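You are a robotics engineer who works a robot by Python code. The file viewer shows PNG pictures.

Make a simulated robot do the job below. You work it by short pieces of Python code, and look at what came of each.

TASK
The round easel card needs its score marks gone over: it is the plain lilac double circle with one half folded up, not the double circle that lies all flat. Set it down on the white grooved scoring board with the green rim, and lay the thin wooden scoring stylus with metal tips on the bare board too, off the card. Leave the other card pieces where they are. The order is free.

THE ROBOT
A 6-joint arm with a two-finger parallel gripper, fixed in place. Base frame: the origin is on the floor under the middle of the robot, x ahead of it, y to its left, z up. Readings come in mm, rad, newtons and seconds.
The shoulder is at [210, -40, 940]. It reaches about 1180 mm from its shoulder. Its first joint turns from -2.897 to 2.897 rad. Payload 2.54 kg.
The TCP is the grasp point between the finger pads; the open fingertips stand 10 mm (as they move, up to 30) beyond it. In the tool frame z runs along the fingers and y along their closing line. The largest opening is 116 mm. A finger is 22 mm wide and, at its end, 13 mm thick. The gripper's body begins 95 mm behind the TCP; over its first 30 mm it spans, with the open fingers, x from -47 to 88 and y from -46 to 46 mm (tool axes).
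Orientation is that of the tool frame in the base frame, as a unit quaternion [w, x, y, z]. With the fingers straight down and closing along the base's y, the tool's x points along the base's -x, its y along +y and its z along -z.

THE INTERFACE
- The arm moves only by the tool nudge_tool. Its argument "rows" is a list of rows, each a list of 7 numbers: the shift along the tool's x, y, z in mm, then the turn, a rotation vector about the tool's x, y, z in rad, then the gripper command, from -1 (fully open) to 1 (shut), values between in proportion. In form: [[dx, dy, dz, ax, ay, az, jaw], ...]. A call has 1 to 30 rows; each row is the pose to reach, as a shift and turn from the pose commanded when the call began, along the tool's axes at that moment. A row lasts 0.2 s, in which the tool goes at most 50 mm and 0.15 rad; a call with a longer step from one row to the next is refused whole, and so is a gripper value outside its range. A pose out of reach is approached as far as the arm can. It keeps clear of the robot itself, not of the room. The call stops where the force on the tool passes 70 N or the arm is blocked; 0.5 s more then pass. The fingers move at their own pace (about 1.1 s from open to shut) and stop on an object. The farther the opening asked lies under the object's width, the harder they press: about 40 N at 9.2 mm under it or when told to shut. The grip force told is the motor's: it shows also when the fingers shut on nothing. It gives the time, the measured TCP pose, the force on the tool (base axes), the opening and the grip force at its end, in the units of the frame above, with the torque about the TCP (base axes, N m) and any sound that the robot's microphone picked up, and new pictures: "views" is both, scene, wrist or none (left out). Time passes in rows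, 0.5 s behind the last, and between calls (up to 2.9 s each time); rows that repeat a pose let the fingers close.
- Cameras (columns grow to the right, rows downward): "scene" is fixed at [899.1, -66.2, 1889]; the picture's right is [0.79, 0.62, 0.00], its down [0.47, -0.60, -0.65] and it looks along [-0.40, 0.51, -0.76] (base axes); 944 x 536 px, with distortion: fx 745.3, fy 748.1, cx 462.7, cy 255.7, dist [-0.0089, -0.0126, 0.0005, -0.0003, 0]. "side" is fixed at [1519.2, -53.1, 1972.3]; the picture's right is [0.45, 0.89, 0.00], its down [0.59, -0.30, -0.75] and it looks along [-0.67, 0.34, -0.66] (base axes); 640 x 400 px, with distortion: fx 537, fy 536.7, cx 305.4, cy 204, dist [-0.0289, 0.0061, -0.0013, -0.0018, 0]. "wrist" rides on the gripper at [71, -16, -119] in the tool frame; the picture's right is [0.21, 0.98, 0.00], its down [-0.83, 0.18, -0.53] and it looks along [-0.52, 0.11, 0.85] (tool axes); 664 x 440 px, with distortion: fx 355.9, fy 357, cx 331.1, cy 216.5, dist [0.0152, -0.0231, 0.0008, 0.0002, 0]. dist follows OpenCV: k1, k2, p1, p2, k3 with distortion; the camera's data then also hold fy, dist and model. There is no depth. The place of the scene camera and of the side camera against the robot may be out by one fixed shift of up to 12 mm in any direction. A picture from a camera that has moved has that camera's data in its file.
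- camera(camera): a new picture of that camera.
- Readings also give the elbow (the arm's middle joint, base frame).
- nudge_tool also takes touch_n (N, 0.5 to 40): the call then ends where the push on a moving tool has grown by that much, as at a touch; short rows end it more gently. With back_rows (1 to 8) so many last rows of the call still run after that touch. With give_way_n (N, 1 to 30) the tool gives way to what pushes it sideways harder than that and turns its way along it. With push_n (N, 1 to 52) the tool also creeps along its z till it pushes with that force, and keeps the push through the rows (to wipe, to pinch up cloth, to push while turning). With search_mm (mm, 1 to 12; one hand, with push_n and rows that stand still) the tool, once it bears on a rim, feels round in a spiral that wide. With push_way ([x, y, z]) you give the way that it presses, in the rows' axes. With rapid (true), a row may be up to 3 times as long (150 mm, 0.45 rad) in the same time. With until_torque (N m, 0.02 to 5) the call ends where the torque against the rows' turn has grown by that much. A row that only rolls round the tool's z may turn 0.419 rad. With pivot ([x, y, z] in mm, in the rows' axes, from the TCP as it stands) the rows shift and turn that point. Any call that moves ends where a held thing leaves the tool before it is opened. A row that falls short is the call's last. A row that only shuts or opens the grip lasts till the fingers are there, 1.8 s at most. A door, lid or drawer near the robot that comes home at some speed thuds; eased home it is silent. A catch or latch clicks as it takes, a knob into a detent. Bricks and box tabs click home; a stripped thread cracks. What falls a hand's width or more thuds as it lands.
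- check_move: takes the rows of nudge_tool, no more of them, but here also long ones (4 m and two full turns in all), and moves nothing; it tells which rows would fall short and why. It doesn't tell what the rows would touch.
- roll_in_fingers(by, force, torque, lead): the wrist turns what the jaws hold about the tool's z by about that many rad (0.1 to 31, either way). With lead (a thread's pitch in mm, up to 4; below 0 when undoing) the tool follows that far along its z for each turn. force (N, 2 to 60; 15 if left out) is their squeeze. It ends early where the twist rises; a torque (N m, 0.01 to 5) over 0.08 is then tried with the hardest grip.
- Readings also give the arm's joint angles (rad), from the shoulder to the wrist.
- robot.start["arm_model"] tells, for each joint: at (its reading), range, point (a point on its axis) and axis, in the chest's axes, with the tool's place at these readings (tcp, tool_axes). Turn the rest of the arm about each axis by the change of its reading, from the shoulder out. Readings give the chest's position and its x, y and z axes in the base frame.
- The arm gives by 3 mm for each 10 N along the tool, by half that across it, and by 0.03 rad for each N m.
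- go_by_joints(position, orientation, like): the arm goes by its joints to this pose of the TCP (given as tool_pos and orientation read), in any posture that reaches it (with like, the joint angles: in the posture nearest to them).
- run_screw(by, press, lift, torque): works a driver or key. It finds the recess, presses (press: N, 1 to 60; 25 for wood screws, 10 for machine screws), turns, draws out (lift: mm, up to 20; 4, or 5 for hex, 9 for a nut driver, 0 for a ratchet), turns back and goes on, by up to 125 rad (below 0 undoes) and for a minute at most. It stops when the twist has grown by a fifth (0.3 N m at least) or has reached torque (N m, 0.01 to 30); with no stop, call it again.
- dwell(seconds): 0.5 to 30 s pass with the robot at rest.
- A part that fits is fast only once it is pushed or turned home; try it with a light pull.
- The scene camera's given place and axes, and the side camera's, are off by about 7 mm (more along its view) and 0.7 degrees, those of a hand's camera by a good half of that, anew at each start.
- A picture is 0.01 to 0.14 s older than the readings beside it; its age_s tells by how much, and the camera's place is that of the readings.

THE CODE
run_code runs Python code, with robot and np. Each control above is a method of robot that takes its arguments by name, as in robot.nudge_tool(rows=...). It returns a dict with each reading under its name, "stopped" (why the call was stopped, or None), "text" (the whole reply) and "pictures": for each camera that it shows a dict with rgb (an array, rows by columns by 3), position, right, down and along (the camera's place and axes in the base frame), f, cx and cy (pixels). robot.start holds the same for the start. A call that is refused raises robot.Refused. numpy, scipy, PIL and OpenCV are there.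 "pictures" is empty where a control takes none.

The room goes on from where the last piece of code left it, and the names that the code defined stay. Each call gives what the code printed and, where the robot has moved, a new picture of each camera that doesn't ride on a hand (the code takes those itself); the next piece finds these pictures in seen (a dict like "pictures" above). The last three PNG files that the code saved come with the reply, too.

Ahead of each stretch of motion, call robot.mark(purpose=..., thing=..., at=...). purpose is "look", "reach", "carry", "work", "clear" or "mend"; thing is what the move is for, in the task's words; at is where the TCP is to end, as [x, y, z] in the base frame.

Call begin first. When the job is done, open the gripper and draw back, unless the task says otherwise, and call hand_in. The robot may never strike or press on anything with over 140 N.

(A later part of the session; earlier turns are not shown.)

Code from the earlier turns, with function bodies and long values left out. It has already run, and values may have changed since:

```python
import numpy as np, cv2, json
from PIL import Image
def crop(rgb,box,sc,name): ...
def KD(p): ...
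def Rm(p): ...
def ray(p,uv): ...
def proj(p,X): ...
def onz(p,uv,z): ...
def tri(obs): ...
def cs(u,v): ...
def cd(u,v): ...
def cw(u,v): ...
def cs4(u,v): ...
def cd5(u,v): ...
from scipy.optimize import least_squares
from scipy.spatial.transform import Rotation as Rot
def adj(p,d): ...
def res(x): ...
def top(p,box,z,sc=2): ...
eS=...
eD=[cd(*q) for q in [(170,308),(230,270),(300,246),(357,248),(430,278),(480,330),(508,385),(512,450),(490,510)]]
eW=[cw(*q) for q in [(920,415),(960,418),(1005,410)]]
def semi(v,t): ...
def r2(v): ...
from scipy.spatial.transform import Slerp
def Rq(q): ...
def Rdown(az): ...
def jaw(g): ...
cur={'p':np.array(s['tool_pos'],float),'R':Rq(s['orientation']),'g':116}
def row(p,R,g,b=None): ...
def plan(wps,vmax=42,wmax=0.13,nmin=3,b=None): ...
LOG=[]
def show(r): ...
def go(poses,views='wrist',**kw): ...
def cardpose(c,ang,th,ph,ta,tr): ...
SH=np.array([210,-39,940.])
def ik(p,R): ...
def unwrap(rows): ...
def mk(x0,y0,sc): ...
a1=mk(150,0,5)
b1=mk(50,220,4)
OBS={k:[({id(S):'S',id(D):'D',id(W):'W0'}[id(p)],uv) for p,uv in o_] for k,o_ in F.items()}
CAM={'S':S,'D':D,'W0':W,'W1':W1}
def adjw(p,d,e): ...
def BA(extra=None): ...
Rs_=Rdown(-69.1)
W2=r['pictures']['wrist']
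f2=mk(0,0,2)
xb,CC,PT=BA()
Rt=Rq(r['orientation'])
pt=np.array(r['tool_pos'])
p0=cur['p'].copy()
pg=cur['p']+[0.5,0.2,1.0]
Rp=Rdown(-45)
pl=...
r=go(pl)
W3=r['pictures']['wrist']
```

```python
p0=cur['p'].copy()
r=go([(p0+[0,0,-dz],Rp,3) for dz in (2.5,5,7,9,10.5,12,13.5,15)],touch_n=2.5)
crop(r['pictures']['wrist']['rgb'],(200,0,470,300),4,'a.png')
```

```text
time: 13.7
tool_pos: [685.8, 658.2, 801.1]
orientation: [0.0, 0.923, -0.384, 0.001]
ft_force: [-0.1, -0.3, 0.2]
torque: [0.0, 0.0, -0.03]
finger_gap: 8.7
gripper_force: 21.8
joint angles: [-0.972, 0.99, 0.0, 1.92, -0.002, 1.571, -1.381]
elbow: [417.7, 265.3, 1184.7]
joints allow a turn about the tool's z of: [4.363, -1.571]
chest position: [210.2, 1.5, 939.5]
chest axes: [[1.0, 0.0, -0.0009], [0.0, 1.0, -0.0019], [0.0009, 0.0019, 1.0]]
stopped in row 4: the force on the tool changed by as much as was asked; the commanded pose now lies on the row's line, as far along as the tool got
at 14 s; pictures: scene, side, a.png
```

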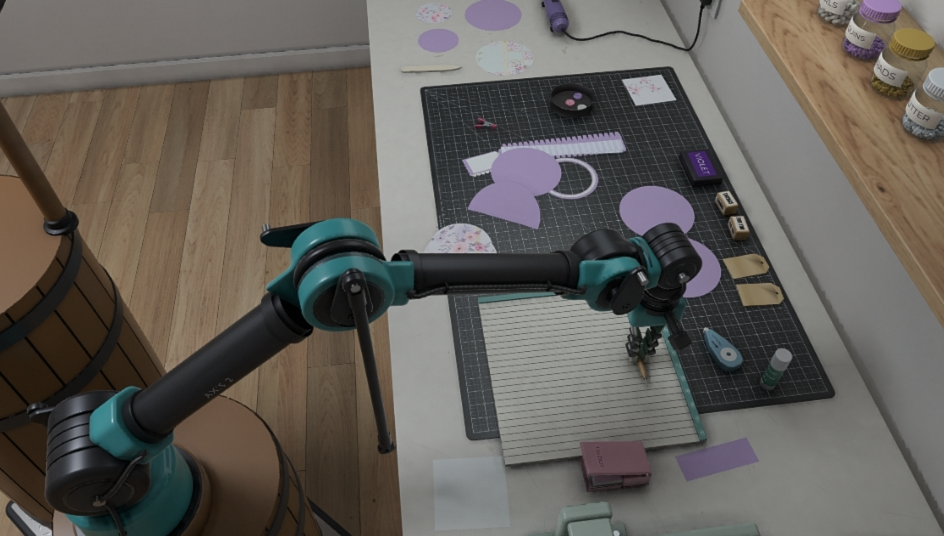

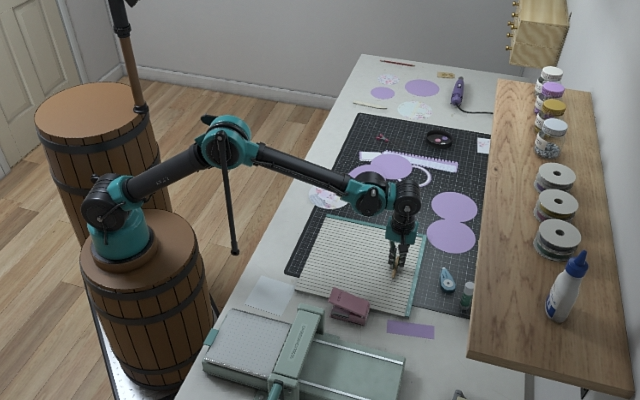

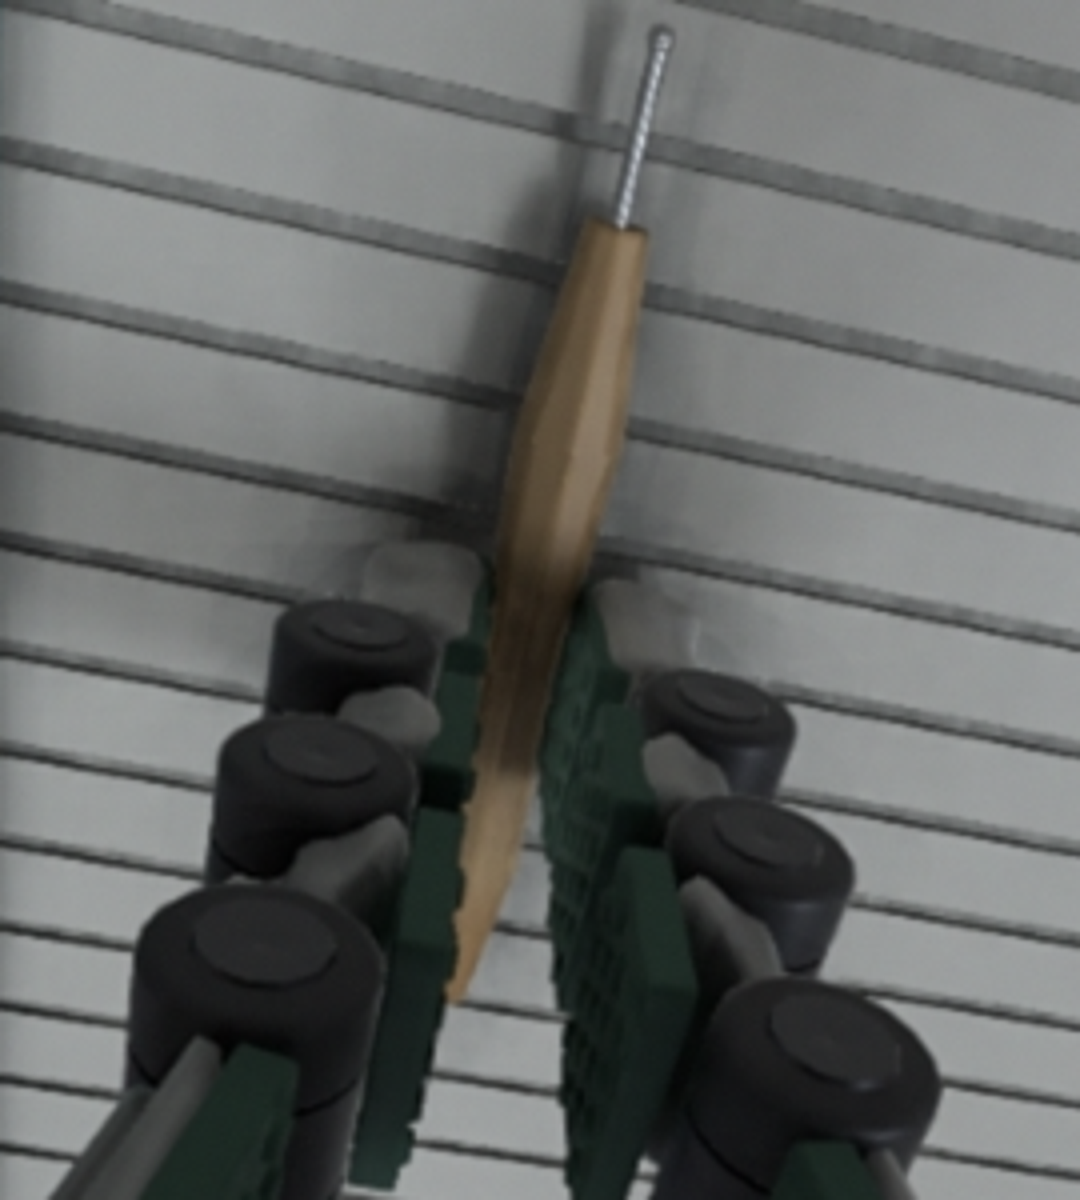

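```python
r_place=r
CAM['W3']=W3
OBS['boardTL'].append(('W3',f2(1222,832))); OBS['rimin'].append(('W3',f2(1241,813)))
def ex(x,P,c): return np.array([(x[21]-759.8)/1.0])
xb,CC,PT=BA(ex)
for n in('foldL','foldR','boardTL','boardTR','boardBL','tagcorner'): print(n,PT[n])
# camera in the tool frame
Rt=Rq(LOG[0]['orientation']); 
for k,i in(('W1',0),('W2',1),('W3',4)):
    Rt=Rq(LOG[i]['orientation']); print(k,Rt.T@(CC[k]['position']-LOG[i]['tool_pos']),Rt.T@CC[k]['along'])
Rt=Rq(LOG[1]['orientation']); CT=dict(CC['W2']); CT['position']=np.array([71.5,-17.,-116.]); CT['right'],CT['down'],CT['along']=Rm(CC['W2'])@Rt
def atx(uv,xx):
    o_,d_=ray(CT,uv); return o_+d_*(xx-o_[0])/d_[0]
for xx in(11,14,17,20):
    print('x',xx)
    for l1,r1,l3,r3 in(((510,297),(820,360),(577,311),(759,350)),((477,357),(858,428),(558,376),(778,417)),((430,450),(900,528),(531,472),(817,518))):
        q=[atx(f2(*u),xx) for u in(l1,r1,l3,r3)]; print(q[0][1:],q[1][1:],q[2][1:],q[3][1:],'dgap',(q[1][1]-q[0][1])-(q[3][1]-q[2][1]))
print('outer',[atx(f2(*u),14)[1:] for u in((469,305),(428,368),(366,460),(858,372),(898,445),(957,548))])
print('tips',atx(a1(728,668),11),atx(a1(1112,746),11),atx(a1(1047,963),-11),atx(a1(570,660),10),atx(a1(1255,790),10))
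```

```text
cost 25.46721737089163 handeye [0.1  5.75 2.71] [-0.27  0.03 -0.08] z0 759.8111680692641 0.9637490831060922
[[ 0.35 -0.09  0.09  0.   -0.05 -0.08]
 [ 1.08  0.76 -0.31  0.01 -0.09  0.05]
 [-1.82 -0.43  0.43 -0.01  0.11  0.04]
 [ 0.06 -0.04 -0.22 -0.   -0.02  0.01]]
foldL [225.1  764.04 763.51]
foldR [372.85 809.02 762.98]
boardTL [387.44 589.83 773.46]
boardTR [619.38 823.44 774.62]
boardBL [620.97 359.21 767.41]
tagcorner [120.85 876.6  762.84]
W1 [  64.19  -14.76 -115.46] [-0.53  0.12  0.84]
W2 [  64.75  -14.17 -117.87] [-0.53  0.12  0.84]
W3 [  61.99  -15.12 -117.42] [-0.52  0.12  0.84]
x 11
[-35.68  21.98] [31.07 21.94] [-21.82  21.79] [17.25 20.73] dgap 27.688288999542266
[-36.38  -5.66] [33.18 -4.82] [-22.21  -6.87] [17.57 -6.44] dgap 29.766924622297225
[-36.57 -34.3 ] [ 32.92 -33.13] [-22.46 -35.29] [ 19.58 -34.29] dgap 27.45144852988558
x 14
[-34.76  15.13] [28.69 15.1 ] [-21.58  14.96] [15.55 13.95] dgap 26.315315991300487
[-35.42 -11.13] [ 30.69 -10.34] [-21.95 -12.28] [ 15.86 -11.88] dgap 28.290878773257695
[-35.6  -38.35] [ 30.44 -37.24] [-22.19 -39.29] [ 17.76 -38.34] dgap 26.090219677163965
x 17
[-33.83   8.29] [26.31  8.26] [-21.34   8.12] [13.86  7.17] dgap 24.94234298305873
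[-34.45 -16.6 ] [ 28.2  -15.85] [-21.7  -17.69] [ 14.15 -17.31] dgap 26.814832924218166
[-34.63 -42.4 ] [ 27.97 -41.35] [-21.92 -43.29] [ 15.95 -42.4 ] dgap 24.728990824442384
x 20
[-32.9    1.45] [23.92  1.42] [-21.1    1.29] [12.16  0.39] dgap 23.569369974816965
[-33.49 -22.07] [ 25.71 -21.36] [-21.44 -23.1 ] [ 12.43 -22.74] dgap 25.33878707517863
[-33.66 -46.46] [ 25.49 -45.46] [-21.65 -47.3 ] [ 14.14 -46.45] dgap 23.36776197172079
outer [array([-41.01,   7.86]), array([-41.54, -17.56]), array([-42.29, -42.71]), array([36.4 , 12.98]), array([ 37.16, -13.61]), array([ 38.33, -39.56])]
tips [ 11.   -21.21  48.75] [11.   16.96 49.54] [-11.   15.8  44.1] [ 10.   -35.6   44.94] [10.   31.85 48.44]
at 14 s; pictures: none, as the robot has not moved
```

```python
CT['position']=np.array([64.2,-14.5,-116.5])
for xx in(11,14,17):
    print('x',xx)
    for l1,r1,l3,r3 in(((510,297),(820,360),(577,311),(759,350)),((477,357),(858,428),(558,376),(778,417)),((430,450),(900,528),(531,472),(817,518))):
        q=[atx(f2(*u),xx) for u in(l1,r1,l3,r3)]; print(q[0][1:],q[1][1:],q[2][1:],q[3][1:],'dgap',(q[1][1]-q[0][1])-(q[3][1]-q[2][1]))
print('outer',[atx(f2(*u),14)[1:] for u in((469,305),(428,368),(366,460),(858,372),(898,445),(957,548))])
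print('tips',atx(a1(728,668),11),atx(a1(1112,746),11),atx(a1(1047,963),-11),atx(a1(570,660),10),atx(a1(1255,790),10))
crop(seen['side']['rgb'],(360,170,440,290),8,'a.png')
crop(seen['scene']['rgb'],(570,210,720,390),6,'b.png')
```

```text
x 11
[-30.93   4.83] [27.77  4.79] [-18.74   4.66] [15.62  3.74] dgap 24.347388012820623
[-31.54 -19.47] [ 29.62 -18.74] [-19.08 -20.53] [ 15.9  -20.16] dgap 26.175213056301033
[-31.71 -44.66] [ 29.39 -43.63] [-19.3  -45.53] [ 17.66 -44.65] dgap 24.13912498826302
x 14
[-30.    -2.01] [25.39 -2.05] [-18.5   -2.17] [13.92 -3.04] dgap 22.974415004578866
[-30.58 -24.94] [ 27.14 -24.25] [-18.83 -25.95] [ 14.19 -25.6 ] dgap 24.699167207261503
[-30.74 -48.71] [ 26.92 -47.74] [-19.03 -49.53] [ 15.85 -48.7 ] dgap 22.777896135541425
x 17
[-29.08  -8.86] [23.   -8.89] [-18.26  -9.  ] [12.22 -9.83] dgap 21.6014419963371
[-29.62 -30.42] [ 24.65 -29.76] [-18.57 -31.36] [ 12.47 -31.03] dgap 23.223121358221974
[-29.77 -52.76] [ 24.44 -51.85] [-18.76 -53.53] [ 14.04 -52.75] dgap 21.41666728281983
outer [array([-35.47,  -8.37]), array([-35.92, -30.56]), array([-36.58, -52.51]), array([32.12, -3.89]), array([ 32.79, -27.11]), array([ 33.81, -49.76])]
tips [ 11.   -18.2   28.38] [11.   15.37 29.07] [-11.    15.4   29.43] [ 10.   -30.89  25.33] [10.   28.55 28.42]
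at 14 s; pictures: a.png, b.png
```

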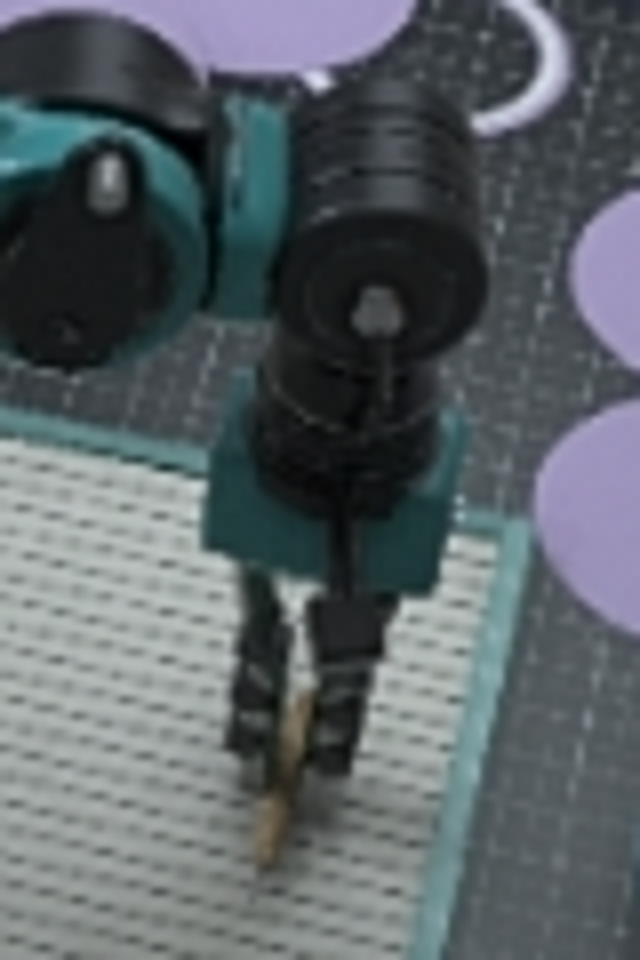

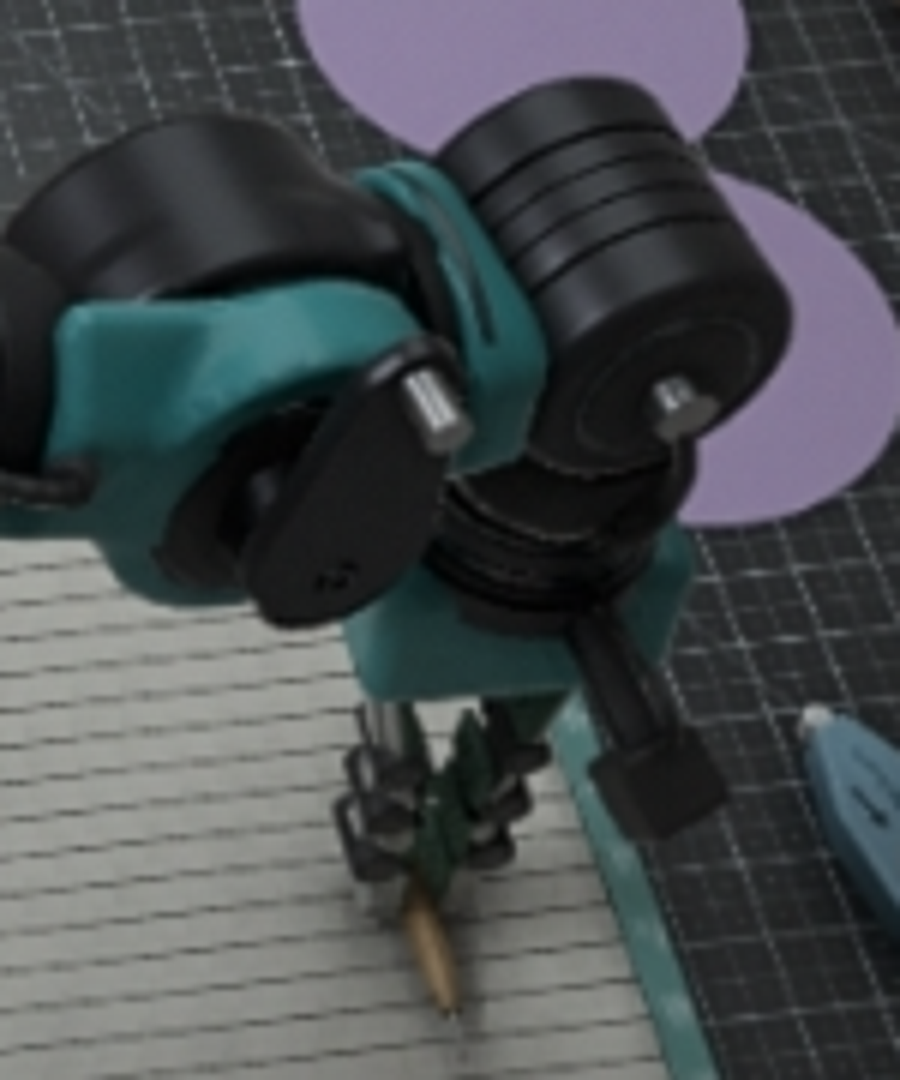

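```python
def box(xr,yr,zr,n=(7,4,9)):
    return np.array(np.meshgrid(np.linspace(*xr,n[0]),np.linspace(*yr,n[1]),np.linspace(*zr,n[2]))).reshape(3,-1).T
def finger(g,sg):
    P=[box((-11,11),(g/2,g/2+13),(-47,30),(12,3,40))]
    t=np.linspace(0,2*np.pi,16)
    for zc in(0,-23,-47):
        for xx in(-14,14): P.append(np.c_[np.full(16,xx),g/2+12+7.5*np.cos(t),zc+7.5*np.sin(t)])
    for u in np.linspace(0,1,6):
        yc=(g/2+12)*(1-u)+28*u; P.append(box((-11,11),(yc-10,yc+6),(-47-50*u,-47-50*u),(2,2,1)))
    P=np.vstack(P); P[:,1]*=sg; return P
BODYN=box((-47,88),(-46,46),(-125,-95),(2,2,2)); BODYR=np.vstack([box((-29,29),(-47,47),(-155,-95),(2,2,2)),box((-47,-29),(-18,18),(-140,-95),(2,2,2))])
CARD=dict(c=np.array([299.,786.5,763.]),ang=16.9,al=29.,R=77.)
def axes(C):
    a=np.array([np.cos(np.radians(C['ang'])),np.sin(np.radians(C['ang'])),0]); b=np.array([-a[1],a[0],0]); al=np.radians(C['al'])
    u=b*np.cos(al)+np.array([0,0,np.sin(al)]); return a,b,u,np.cross(a,u)
def clear(p,R,g,C=CARD):
    a,b,u,n=axes(C); o={}
    for nm,sg in(('lo',-1),('up',1)):
        P=finger(g,sg)@R.T+p-C['c']; m=(np.hypot(P@a,P@u)<C['R'])&(P@u>0)
        o[nm+'_flap']=round(float((sg*(P@n))[m].min()),1) if m.any() else None
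        if sg<0: o['lo_table']=round(float(P[:,2].min()),1)
    o['bodyN']=round(float((BODYN@R.T+p-C['c'])[:,2].min()),1); o['bodyR']=round(float((BODYR@R.T+p-C['c'])[:,2].min()),1)
    o['reach']=round(float(np.linalg.norm(p-245*R[:,2]-SH)))
    return o
def gp(th,ph,ta,tr,dn=0,C=CARD):
    p,R=cardpose(C['c'],C['ang'],th,ph,ta,tr); return p-30*R[:,2]+dn*R[:,1],R
for th,ph in((35,24),(36,26),(38,27),(40,30),(42,30)):
    for ta,tr in((-10,58),(-5,62)):
        for g,dn in((22,-(th-29)*1.1),):
            p,R=gp(th,ph,ta,tr,dn); print(th,ph,ta,tr,g,round(dn,1),clear(p,R,g))
```

```text
35 24 -10 58 22 -6.6 {'lo_flap': 9.9, 'lo_table': 2.4, 'up_flap': 9.4, 'bodyN': -5.3, 'bodyR': 3.3, 'reach': 913}
35 24 -5 62 22 -6.6 {'lo_flap': 9.7, 'lo_table': 4.7, 'up_flap': 9.8, 'bodyN': -3.0, 'bodyR': 5.6, 'reach': 917}
36 26 -10 58 22 -7.7 {'lo_flap': 9.7, 'lo_table': 2.6, 'up_flap': 9.1, 'bodyN': -2.0, 'bodyR': 6.7, 'reach': 919}
36 26 -5 62 22 -7.7 {'lo_flap': 9.5, 'lo_table': 5.0, 'up_flap': 9.6, 'bodyN': 0.4, 'bodyR': 9.1, 'reach': 922}
38 27 -10 58 22 -9.9 {'lo_flap': 9.3, 'lo_table': 3.0, 'up_flap': 8.6, 'bodyN': 0.8, 'bodyR': 9.9, 'reach': 920}
38 27 -5 62 22 -9.9 {'lo_flap': 9.1, 'lo_table': 5.4, 'up_flap': 9.3, 'bodyN': 3.3, 'bodyR': 12.4, 'reach': 923}
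40 30 -10 58 22 -12.1 {'lo_flap': 8.8, 'lo_table': 3.5, 'up_flap': 8.2, 'bodyN': 6.8, 'bodyR': 16.0, 'reach': 927}
40 30 -5 62 22 -12.1 {'lo_flap': 8.7, 'lo_table': 6.1, 'up_flap': 8.9, 'bodyN': 9.4, 'bodyR': 18.6, 'reach': 930}
42 30 -10 58 22 -14.3 {'lo_flap': 8.6, 'lo_table': 4.0, 'up_flap': 7.7, 'bodyN': 8.6, 'bodyR': 18.3, 'reach': 924}
42 30 -5 62 22 -14.3 {'lo_flap': 8.3, 'lo_table': 6.6, 'up_flap': 8.6, 'bodyN': 11.3, 'bodyR': 20.9, 'reach': 927}
at 14 s; pictures: none, as the robot has not moved
```

```python
TH,PH=44,30
pI,RI=gp(TH,PH,-8,60,-13); print(pI,clear(pI,RI,22),ik(pI,RI))
a_,b_,u_,n_=axes(CARD)
pre=pI-100*a_+[0,0,22]; print(pre,clear(pre,RI,22),ik(pre,RI))
sl=Slerp([0,1],Rot.from_matrix([Rp,RI])); print(Rot.from_matrix(Rp.T@RI).magnitude())
b0=dict(p=cur['p'].copy(),R=Rp,g=24)
wp=[(cur['p']+[0,0,45],Rp,24),((620,668,895),sl(.14).as_matrix(),24),((400,725,915),sl(.58).as_matrix(),23),((215,790,885),sl(.94).as_matrix(),22),(pre,RI,22)]
pl=plan(wp,b=b0,vmax=44,wmax=.135); print(len(pl))
for q in pl: print(q[0],ik(q[0],q[1]),clear(*q)['bodyN'])
rows=[row(*q) for q in pl]+[row(pI-60*a_,RI,22),row(pI,RI,22),row(*gp(TH,PH,-8,60,3),0),row(gp(TH,PH,-8,60,3)[0]+[0,0,50],RI,0)]
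print(robot.check_move(rows=rows)['text'])
```

```text
[248.18 836.88 805.75] {'lo_flap': 4.4, 'lo_table': 8.4, 'up_flap': 11.1, 'bodyN': 14.4, 'bodyR': 24.5, 'reach': 920} [ -1.78   1.41   2.74  -1.14   1.76  -2.1  919.79]
[152.5  807.81 827.75] {'lo_flap': None, 'lo_table': 30.4, 'up_flap': None, 'bodyN': 36.4, 'bodyR': 46.5, 'reach': 916} [ -1.89   1.37   2.69  -1.11   1.86  -2.06 915.72]
1.896266199061243
18
[685.8  658.2  815.66] [ -0.97   0.97   2.28   0.     1.3   -1.38 852.66] 147.7
[685.8  658.2  845.54] [ -0.97   0.95   2.3    0.     1.35  -1.38 857.4 ] 177.5
[659.35 661.87 878.25] [ -1.03   0.92   2.31  -0.09   1.42  -1.41 858.54] 204.6
[616.17 668.7  895.73] [ -1.11   0.88   2.27  -0.19   1.46  -1.42 852.34] 215.1
[579.82 676.06 901.9 ] [ -1.18   0.87   2.26  -0.28   1.49  -1.44 848.65] 213.2
[542.88 684.75 906.85] [ -1.25   0.87   2.25  -0.37   1.53  -1.47 846.81] 209.2
[505.51 694.49 910.61] [ -1.32   0.88   2.25  -0.45   1.57  -1.5  846.75] 203.2
[467.85 705.02 913.2 ] [ -1.4    0.89   2.25  -0.54   1.61  -1.53 848.34] 195.5
[430.03 716.05 914.65] [ -1.47   0.92   2.27  -0.62   1.65  -1.57 851.34] 186.2
[392.16 727.39 914.94] [ -1.54   0.94   2.29  -0.7    1.69  -1.63 855.48] 175.7
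[353.41 740.37 912.9 ] [ -1.6    0.98   2.32  -0.77   1.73  -1.69 861.85] 162.9
[314.09 754.74 908.19] [ -1.67   1.04   2.37  -0.85   1.77  -1.76 870.23] 147.7
[275.1  769.27 901.05] [ -1.73   1.09   2.42  -0.93   1.8   -1.84 879.38] 130.6
[237.38 782.72 891.75] [ -1.78   1.15   2.48  -1.01   1.82  -1.93 887.81] 112.0
[201.82 793.99 878.46] [ -1.83   1.22   2.54  -1.07   1.83  -2.   896.8 ] 92.1
[173.97 802.01 852.85] [ -1.86   1.29   2.62  -1.09   1.85  -2.03 907.04] 63.7
[157.82 806.41 834.02] [ -1.88   1.35   2.67  -1.1    1.86  -2.05 913.49] 43.2
[152.5  807.81 827.75] [ -1.89   1.37   2.69  -1.11   1.86  -2.06 915.72] 36.4
every row is in reach
at 14 s; pictures: scene, side
```

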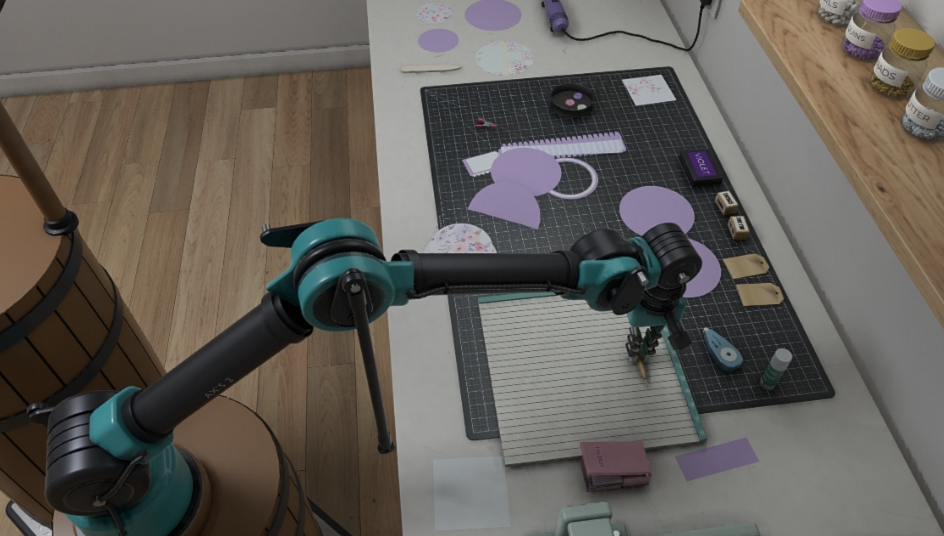

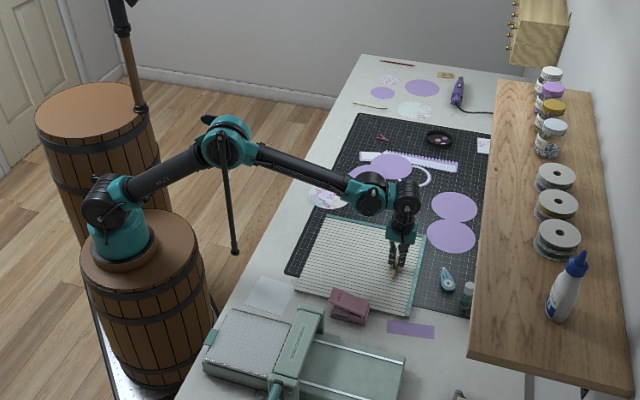

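```python
robot.mark(purpose='clear',thing='wooden scoring stylus',at=[686,658,846])
p0=cur['p'].copy()
r=go([(p0,Rp,12),(p0,Rp,19),(p0,Rp,24),(p0+[0,0,2],Rp,24),(p0+[0,0,14],Rp,24),(p0+[0,0,40],Rp,24)])
crop(r['pictures']['wrist']['rgb'],(0,0,664,440),2,'a.png')
assert r['stopped'] is None and r['finger_gap']>20
robot.mark(purpose='reach',thing='round easel card',at=[float(v) for v in pre])
pl=plan([((630,667,890),sl(.12).as_matrix(),24)]+wp[2:],vmax=44,wmax=.135)
r=go(pl); r_pre=r
W4=robot.camera(camera='wrist')['pictures']['wrist']; crop(W4['rgb'],(0,0,664,440),2,'b.png')
```

```text
time: 15.7
tool_pos: [686.1, 657.1, 841.9]
orientation: [0.0, 0.925, -0.381, -0.004]
ft_force: [0.2, 0.0, -0.1]
torque: [-0.03, 0.02, -0.02]
finger_gap: 23.4
gripper_force: 0.1
joint angles: [-0.969, 0.951, 0.0, 1.848, 0.007, 1.571, -1.393]
elbow: [412.9, 262.6, 1197.7]
joints allow a turn about the tool's z of: [4.363, -1.571]
chest position: [210.2, 1.5, 939.5]
chest axes: [[1.0, 0.0, -0.0008], [0.0, 1.0, -0.0019], [0.0008, 0.0019, 1.0]]
time: 19.7
tool_pos: [150.8, 804.1, 828.7]
orientation: [0.266, 0.76, 0.311, 0.505]
ft_force: [0.0, -0.5, -0.5]
torque: [0.01, 0.0, -0.03]
finger_gap: 22.6
gripper_force: 0.0
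joint angles: [-1.892, 1.349, 0.0, 1.88, -1.183, 1.96, -2.288]
elbow: [75.7, 371.6, 1038.7]
joints allow a turn about the tool's z of: [5.236, -0.698]
chest position: [210.9, 1.1, 939.7]
chest axes: [[1.0, 0.0001, -0.0002], [-0.0001, 1.0, -0.0024], [0.0002, 0.0024, 1.0]]
at 20 s; pictures: scene, side, a.png, b.png
```

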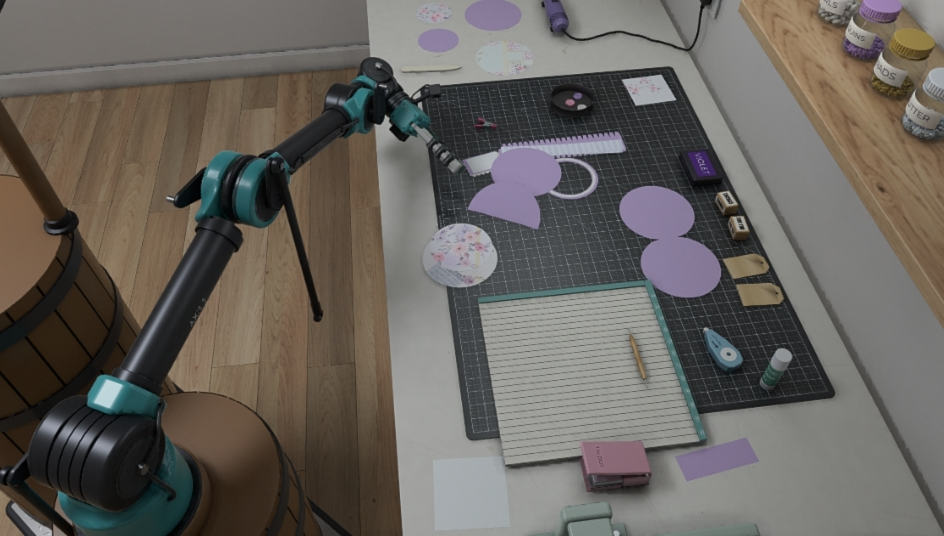

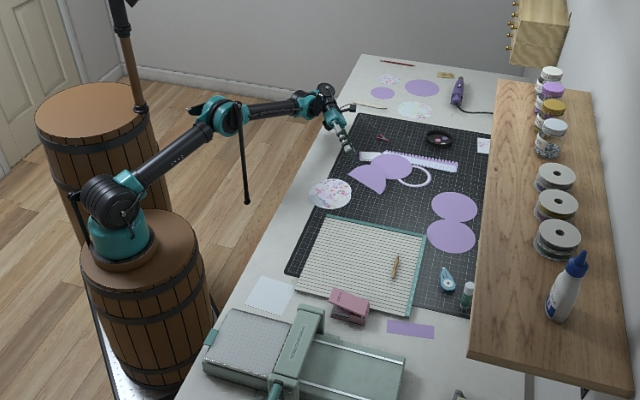

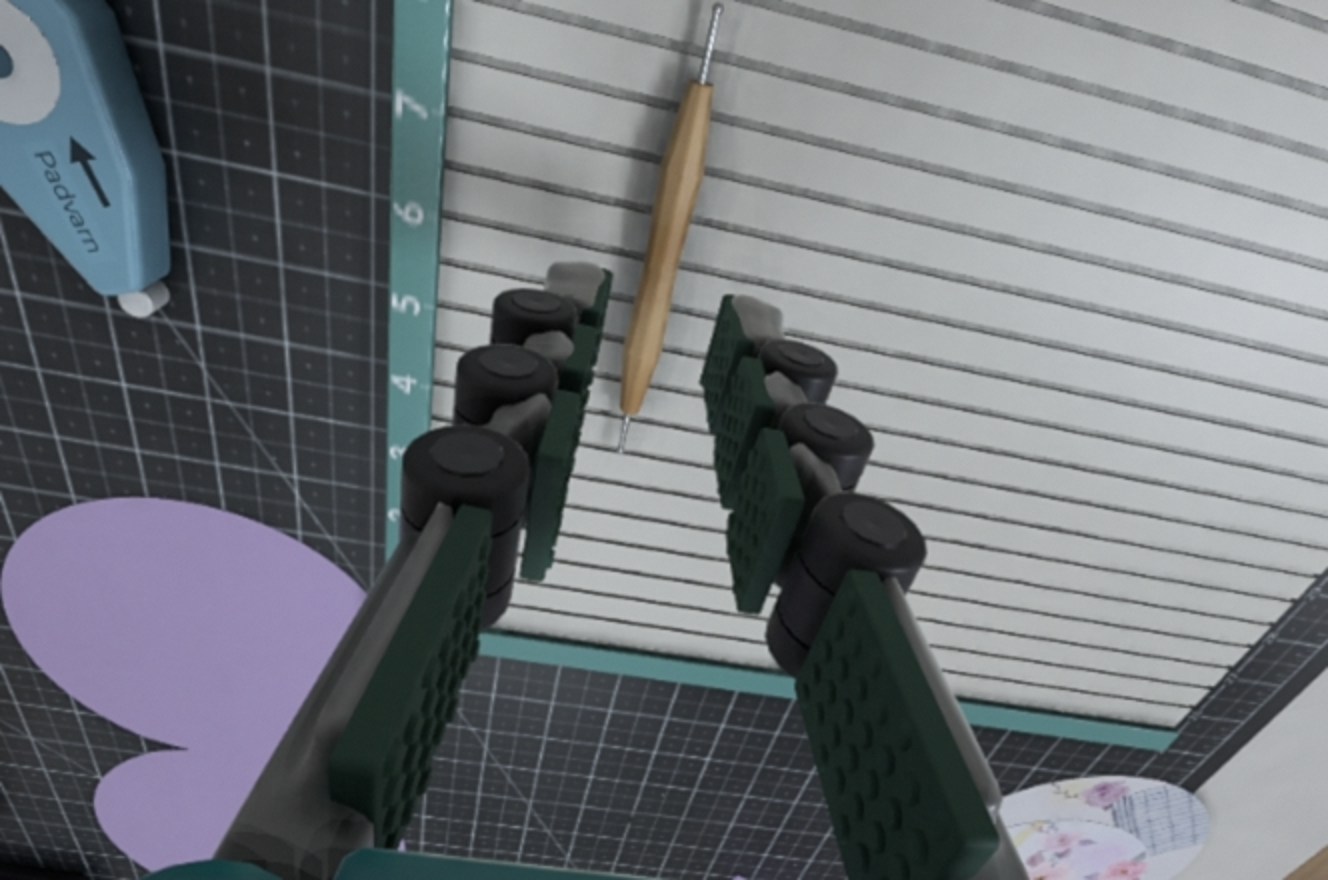

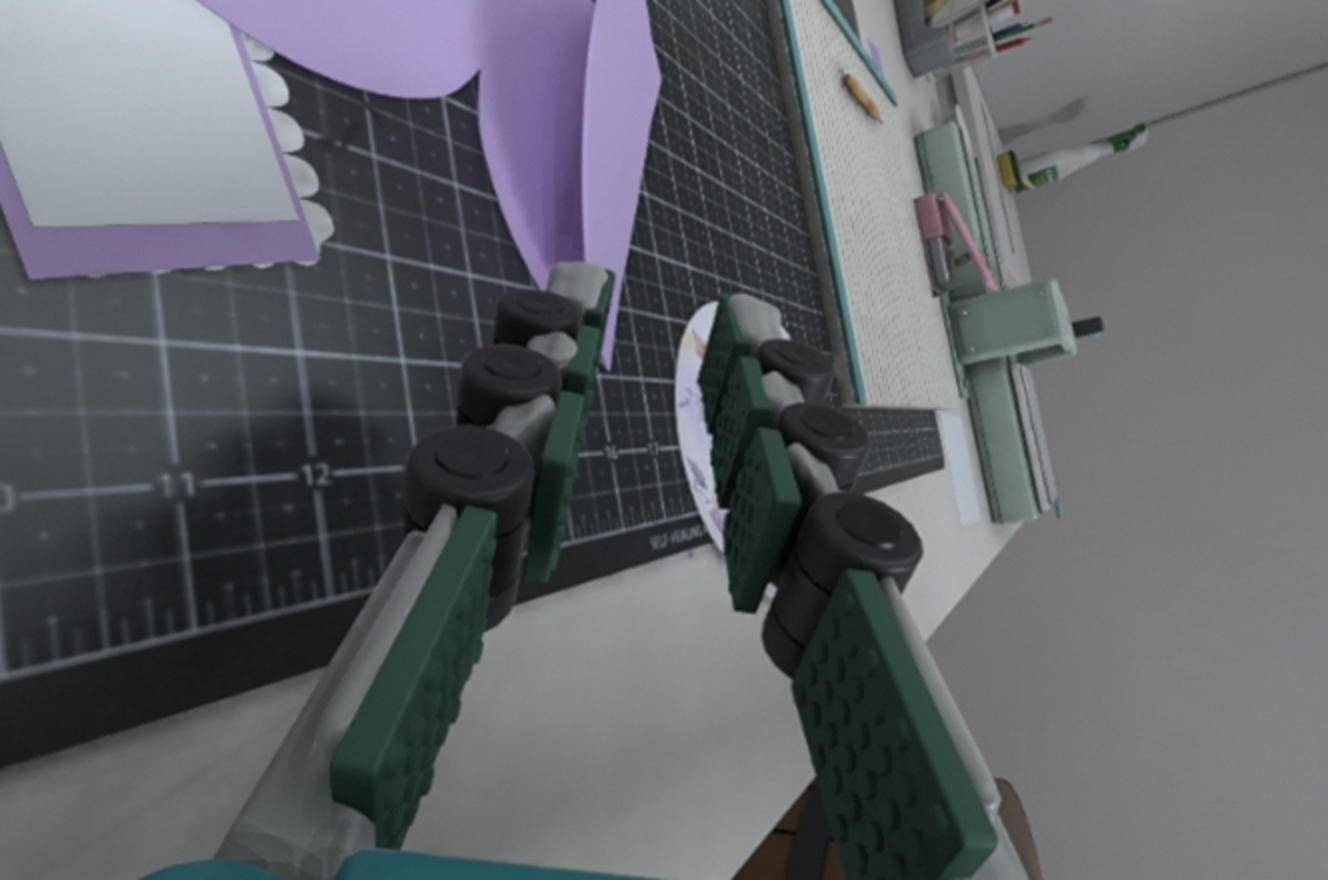

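```python
CAM['W4']=W4
OBS['foldL'].append(('W4',f2(609,371))); OBS['foldR'].append(('W4',f2(661.5,77)))
OBS['tagcorner'].append(('W4',f2(28,279)))
OBS['boardTL'].append(('W4',f2(858,403)))
OBS['boardBL'].append(('W4',f2(962,410)))
OBS['matBL'].append(('W4',f2(946,468)))
xb,CC,PT=BA(ex)
for n in('foldL','foldR','boardTL','boardTR','boardBL','tagcorner'): print(n,PT[n],[ (k,np.round(proj(CC[k],PT[n])[0]-uv,1)) for k,uv in OBS[n]])
Rt=Rq(r['orientation']); print(Rt.T@(CC['W4']['position']-r['tool_pos']), cur['p']-r['tool_pos'], Rot.from_matrix(cur['R'].T@Rt).as_rotvec()*57.3)
crop(W4['rgb'],(200,0,380,200),6,'a.png')
```

```text
cost 38.90149825549645 handeye [1.99 5.94 3.47] [-0.21 -0.19  0.  ] z0 759.241491694769 0.8687324079932295
[[-0.31 -0.    0.39  0.04 -0.05 -0.09]
 [ 1.3   1.12 -0.3   0.   -0.1   0.05]
 [-1.39 -0.12  0.36  0.    0.11  0.03]
 [ 0.07  0.02 -0.24  0.   -0.02 -0.  ]
 [ 0.35 -0.74  0.35  0.02  0.04  0.03]]
foldL [224.61 765.22 761.98] [('S', array([-0. , -0.2])), ('D', array([0.3, 0.2])), ('W1', array([ 0.2, -0.1])), ('W4', array([ 0.1, -0.1]))]
foldR [373.08 809.47 762.01] [('S', array([ 0.5, -0.5])), ('D', array([ 0. , -0.4])), ('W0', array([0.3, 0.3])), ('W1', array([ 0.2, -0.4])), ('W4', array([0.1, 0.1]))]
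boardTL [386.95 590.18 772.33] [('S', array([-0.1,  0.4])), ('D', array([0.4, 0.1])), ('W0', array([ 0.8, -0.3])), ('W1', array([0.2, 0.7])), ('W2', array([-0.2, -0.4])), ('W3', array([ 0.1, -0.4])), ('W4', array([0.5, 0.3]))]
boardTR [619.54 822.46 773.61] [('S', array([0. , 0.1])), ('D', array([0.1, 0.2])), ('W0', array([ 0.1, -0.3]))]
boardBL [619.67 357.82 768.66] [('S', array([-0.2, -0.4])), ('D', array([0.1, 0. ])), ('W0', array([-0.8,  0.8])), ('W4', array([-3.2, -0. ]))]
tagcorner [121.32 877.3  761.97] [('S', array([ 0.2, -0.3])), ('D', array([ 0.2, -0.3])), ('W0', array([-0.2, -0.1])), ('W4', array([0., 0.]))]
[  65.52  -11.99 -118.68] [ 1.7   3.71 -0.95] [0.13 0.05 0.02]
at 20 s; pictures: a.png
```

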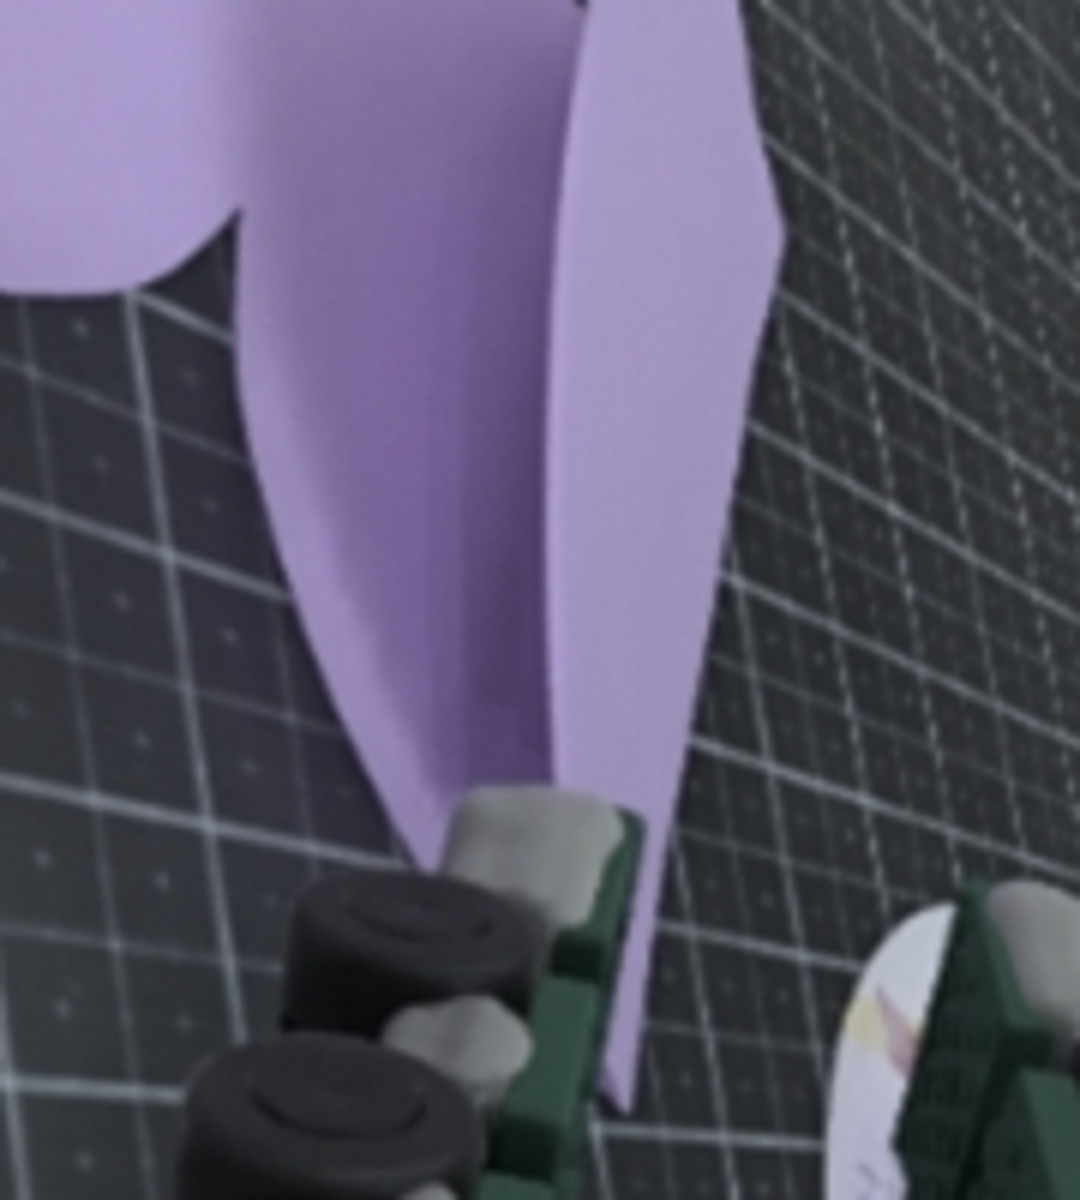

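```python
z6=mk(200,0,6)
e4=[z6(*q) for q in((586,10),(566,150),(552,300),(546,450),(546,600),(553,770),(742,10),(762,130))]
e1_=[b1(*q) for q in((885,690),(850,750),(810,795),(780,817),(297,600))]
cc=(PT['foldL']+PT['foldR'])/2; dv=PT['foldR']-PT['foldL']; ang=np.degrees(np.arctan2(dv[1],dv[0])); print(cc,ang,np.linalg.norm(dv)/2)
def flap(al,R2,t=np.linspace(0,np.pi,3000)):
    C=dict(c=cc,ang=ang,al=al); a,b,u,n=axes(C); return cc+np.linalg.norm(dv)/2*np.cos(t)[:,None]*a+R2*np.sin(t)[:,None]*u
def r3(v):
    C=flap(*v); out=[]
    for p,e in((CC['W4'],e4),(CC['W1'],e1_),(CC['S'],eS),(CC['D'],eD),(CC['W0'],eW)):
        uv=proj(p,C); out+=[np.min(np.linalg.norm(uv-q,axis=1)) for q in e]
    return np.array(out)
o4=least_squares(r3,[29,77],diff_step=1e-3); print(o4.x,o4.fun)
CARD=dict(c=cc,ang=ang,al=float(o4.x[0]),R=78.)
# the tool as the wrist camera places it
def toolfrom(cam):
    R=Rm(cam).T@Rm(CT); return cam['position']-R@CT['position'],R
pT,RT=toolfrom(CC['W4']); print(pT,r['tool_pos'],cur['p'],Rot.from_matrix(cur['R'].T@RT).as_rotvec()*57.3)
im=W4['rgb'].copy(); im=cv2.resize(im,None,fx=2,fy=2,interpolation=cv2.INTER_CUBIC)
for q in proj(CC['W4'],flap(*o4.x,np.linspace(0,np.pi,60))): cv2.circle(im,(int(q[0]*2+.5),int(q[1]*2+.5)),1,(255,255,0),-1)
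for sg in(-1,1):
    Pp=np.array([[xx,sg*11.3,zz] for xx in(-11,11) for zz in (30,20,10,0)])@RT.T+pT
    for q in proj(CC['W4'],Pp): cv2.circle(im,(int(q[0]*2+.5),int(q[1]*2+.5)),2,(255,0,0),-1)
Image.fromarray(im[:600,400:900]).resize((1000,1200)).save('a.png')
for dn in(-13,-14,-15,-16):
    pI,RI=gp(TH,PH,-8,60,dn,CARD); print(dn,pI,clear(pI,RI,22.6,CARD))
```

```text
[298.85 787.35 762.  ] 16.59833691321888 77.4619902610104
[26.73 82.36] [0.87 0.92 0.26 0.39 1.12 2.07 0.4  1.4  0.12 0.87 1.48 1.24 0.41 0.13
 0.39 0.81 0.09 0.29 0.7  0.72 0.22 0.18 0.18 0.3  0.19 0.07 0.53 0.26
 0.34 0.55 0.28 0.98 1.03 0.45 0.18 0.37]
[149.75 804.24 831.55] [150.8, 804.1, 828.7] [152.5  807.81 827.75] [0.42 0.16 0.19]
-13 [248.29 838.   804.74] {'lo_flap': 1.4, 'lo_table': 8.2, 'up_flap': 13.4, 'bodyN': 14.4, 'bodyR': 24.5, 'reach': 922}
-14 [248.09 838.66 804.02] {'lo_flap': 2.6, 'lo_table': 7.5, 'up_flap': 12.4, 'bodyN': 13.7, 'bodyR': 23.8, 'reach': 923}
-15 [247.89 839.33 803.3 ] {'lo_flap': 3.6, 'lo_table': 6.8, 'up_flap': 11.4, 'bodyN': 12.9, 'bodyR': 23.1, 'reach': 924}
-16 [247.69 839.99 802.59] {'lo_flap': 4.6, 'lo_table': 6.1, 'up_flap': 10.5, 'bodyN': 12.2, 'bodyR': 22.3, 'reach': 924}
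at 20 s; pictures: a.png
```

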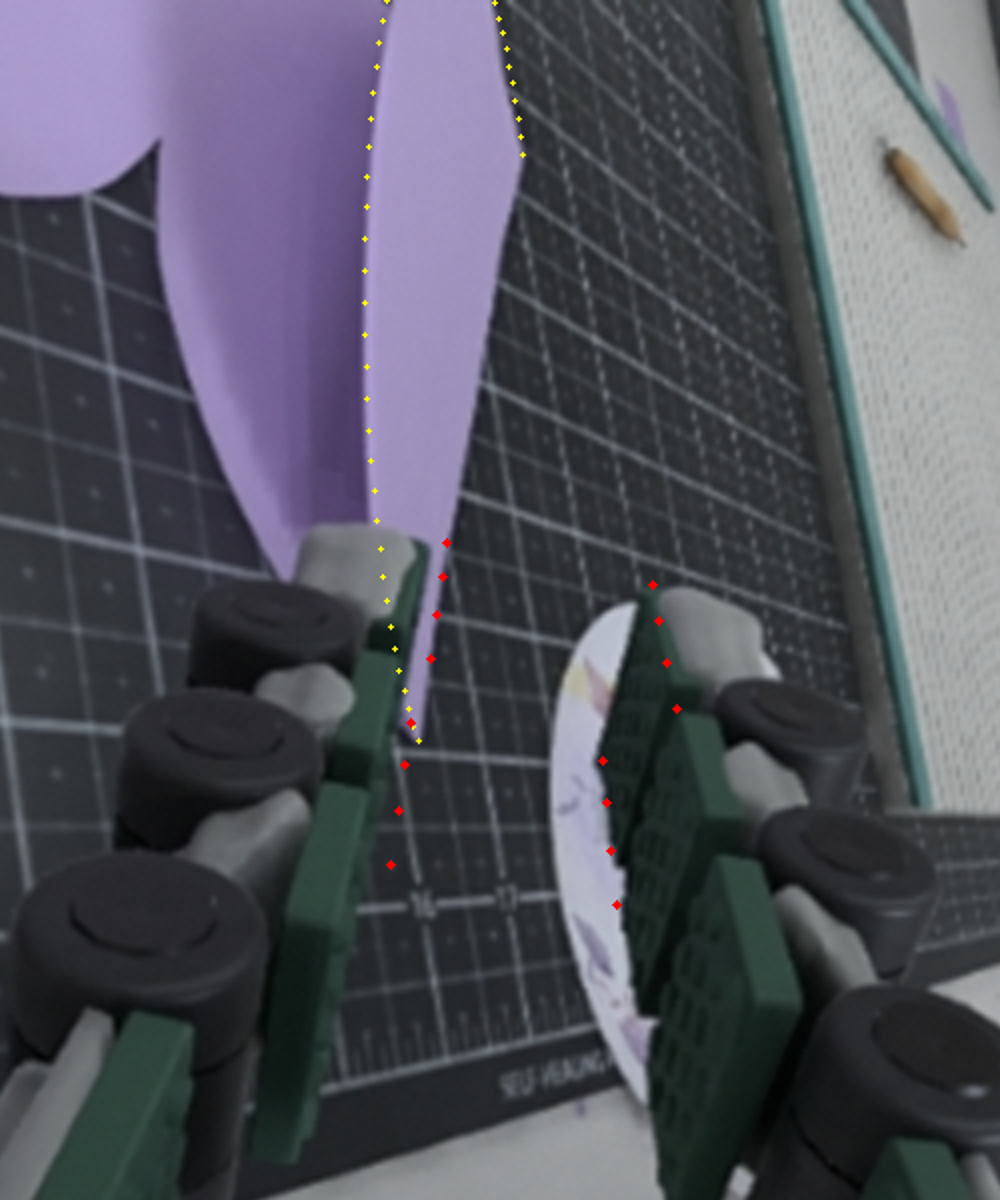

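```python
CT['position']=np.array([64.2,-13.3,-116.5]); CARD['R']=81.
pT,RT=toolfrom(CC['W4']); off=cur['p']-pT; print(off)
a_,b_,u_,n_=axes(CARD)
TH,PH=44,29
for ta,tr,dn in((-8,60,-15.5),(-10,60,-15.5)):
    pI,RI2=gp(TH,PH,ta,tr,dn,CARD); print(pI,clear(pI,RI2,22.6,CARD))
    pG=gp(TH,PH,ta,tr,2,CARD)[0]
    print(robot.check_move(rows=[row(pI+off-60*a_,RI2,22),row(pI+off,RI2,22),row(pG+off,RI2,0),row(pG+off+[0,0,50],RI2,0)])['text'])
for d in(80,70,60,50,40,30,20,10): print(d,clear(pI-d*a_,RI2,22.6,CARD))
```

```text
[ 2.99  2.77 -2.95]
[247.64 839.27 802.63] {'lo_flap': 3.2, 'lo_table': 6.4, 'up_flap': 10.9, 'bodyN': 11.0, 'bodyR': 21.2, 'reach': 921}
every row is in reach
[245.72 838.7  802.63] {'lo_flap': 3.5, 'lo_table': 6.4, 'up_flap': 10.9, 'bodyN': 11.0, 'bodyR': 21.2, 'reach': 921}
every row is in reach
80 {'lo_flap': None, 'lo_table': 6.4, 'up_flap': None, 'bodyN': 11.0, 'bodyR': 21.2, 'reach': 918}
70 {'lo_flap': None, 'lo_table': 6.4, 'up_flap': None, 'bodyN': 11.0, 'bodyR': 21.2, 'reach': 918}
60 {'lo_flap': None, 'lo_table': 6.4, 'up_flap': None, 'bodyN': 11.0, 'bodyR': 21.2, 'reach': 918}
50 {'lo_flap': None, 'lo_table': 6.4, 'up_flap': 17.2, 'bodyN': 11.0, 'bodyR': 21.2, 'reach': 918}
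40 {'lo_flap': 9.1, 'lo_table': 6.4, 'up_flap': 10.9, 'bodyN': 11.0, 'bodyR': 21.2, 'reach': 919}
30 {'lo_flap': 6.0, 'lo_table': 6.4, 'up_flap': 10.9, 'bodyN': 11.0, 'bodyR': 21.2, 'reach': 919}
20 {'lo_flap': 4.6, 'lo_table': 6.4, 'up_flap': 10.9, 'bodyN': 11.0, 'bodyR': 21.2, 'reach': 919}
10 {'lo_flap': 4.1, 'lo_table': 6.4, 'up_flap': 10.9, 'bodyN': 11.0, 'bodyR': 21.2, 'reach': 920}
at 20 s; pictures: scene, side
```

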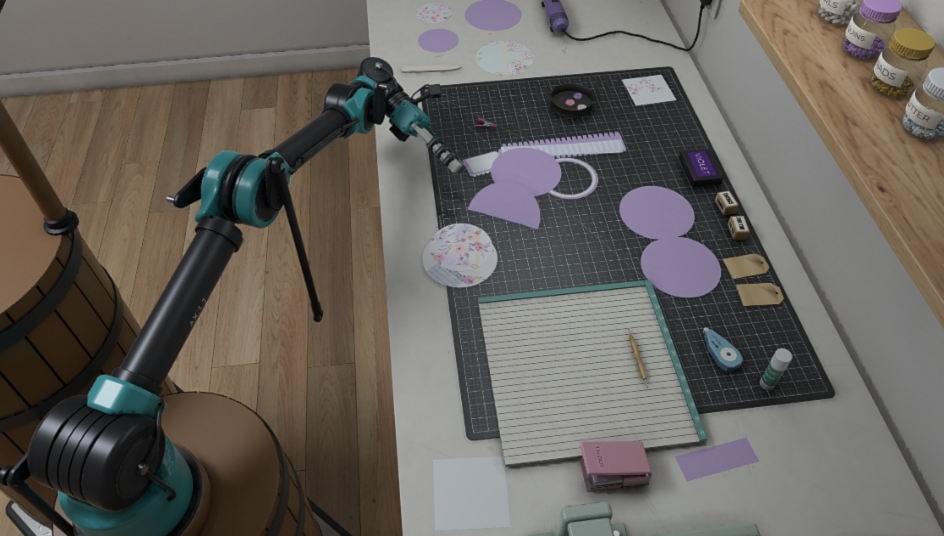

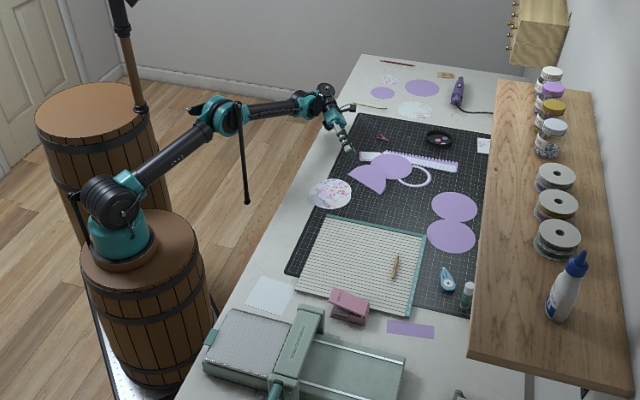

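```python
robot.mark(purpose='reach',thing='round easel card',at=[float(v) for v in pI])
r=go(plan([(pI+off-72*a_+[0,0,6],RI2,22),(pI+off-50*a_+[0,0,0.5],RI2,22)],vmax=16))
W5=robot.camera(camera='wrist')['pictures']['wrist']; crop(W5['rgb'],(0,0,664,440),2,'a.png')
xh=xb[15:21]
def wc(p): return adjw(p,xh,np.zeros(6))
pT,RT=toolfrom(wc(W5)); print(pT,cur['p']-pT,clear(pT,RT,22.6,CARD))
def overlay(p,name,box=(400,0,900,600)):
    im=cv2.resize(p['rgb'],None,fx=2,fy=2,interpolation=cv2.INTER_CUBIC)
    for q in proj(wc(p),flap(*o4.x,np.linspace(0,np.pi,60))): 
        if abs(q).max()<2000: cv2.circle(im,(int(q[0]*2+.5),int(q[1]*2+.5)),1,(255,255,0),-1)
    Image.fromarray(im).crop(box).resize((1000,1200)).save(name)
overlay(W5,'b.png')
```

```text
time: 21.4
tool_pos: [200.2, 824.4, 803.5]
orientation: [0.264, 0.758, 0.311, 0.508]
ft_force: [-0.3, -0.2, -0.1]
torque: [-0.01, -0.02, -0.02]
finger_gap: 22.6
gripper_force: 0.1
joint angles: [-1.836, 1.405, 0.0, 1.89, -1.199, 1.901, -2.311]
elbow: [92.6, 386.0, 1013.8]
joints allow a turn about the tool's z of: [5.236, -0.698]
chest position: [210.9, 1.2, 939.6]
chest axes: [[1.0, 0.0, -0.0003], [0.0, 1.0, -0.0025], [0.0003, 0.0025, 1.0]]
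[197.63 825.71 801.62] [ 3.17  1.48 -1.43] {'lo_flap': None, 'lo_table': 5.2, 'up_flap': 15.3, 'bodyN': 11.1, 'bodyR': 21.4, 'reach': 918}
at 21 s; pictures: scene, side, a.png, b.png
```

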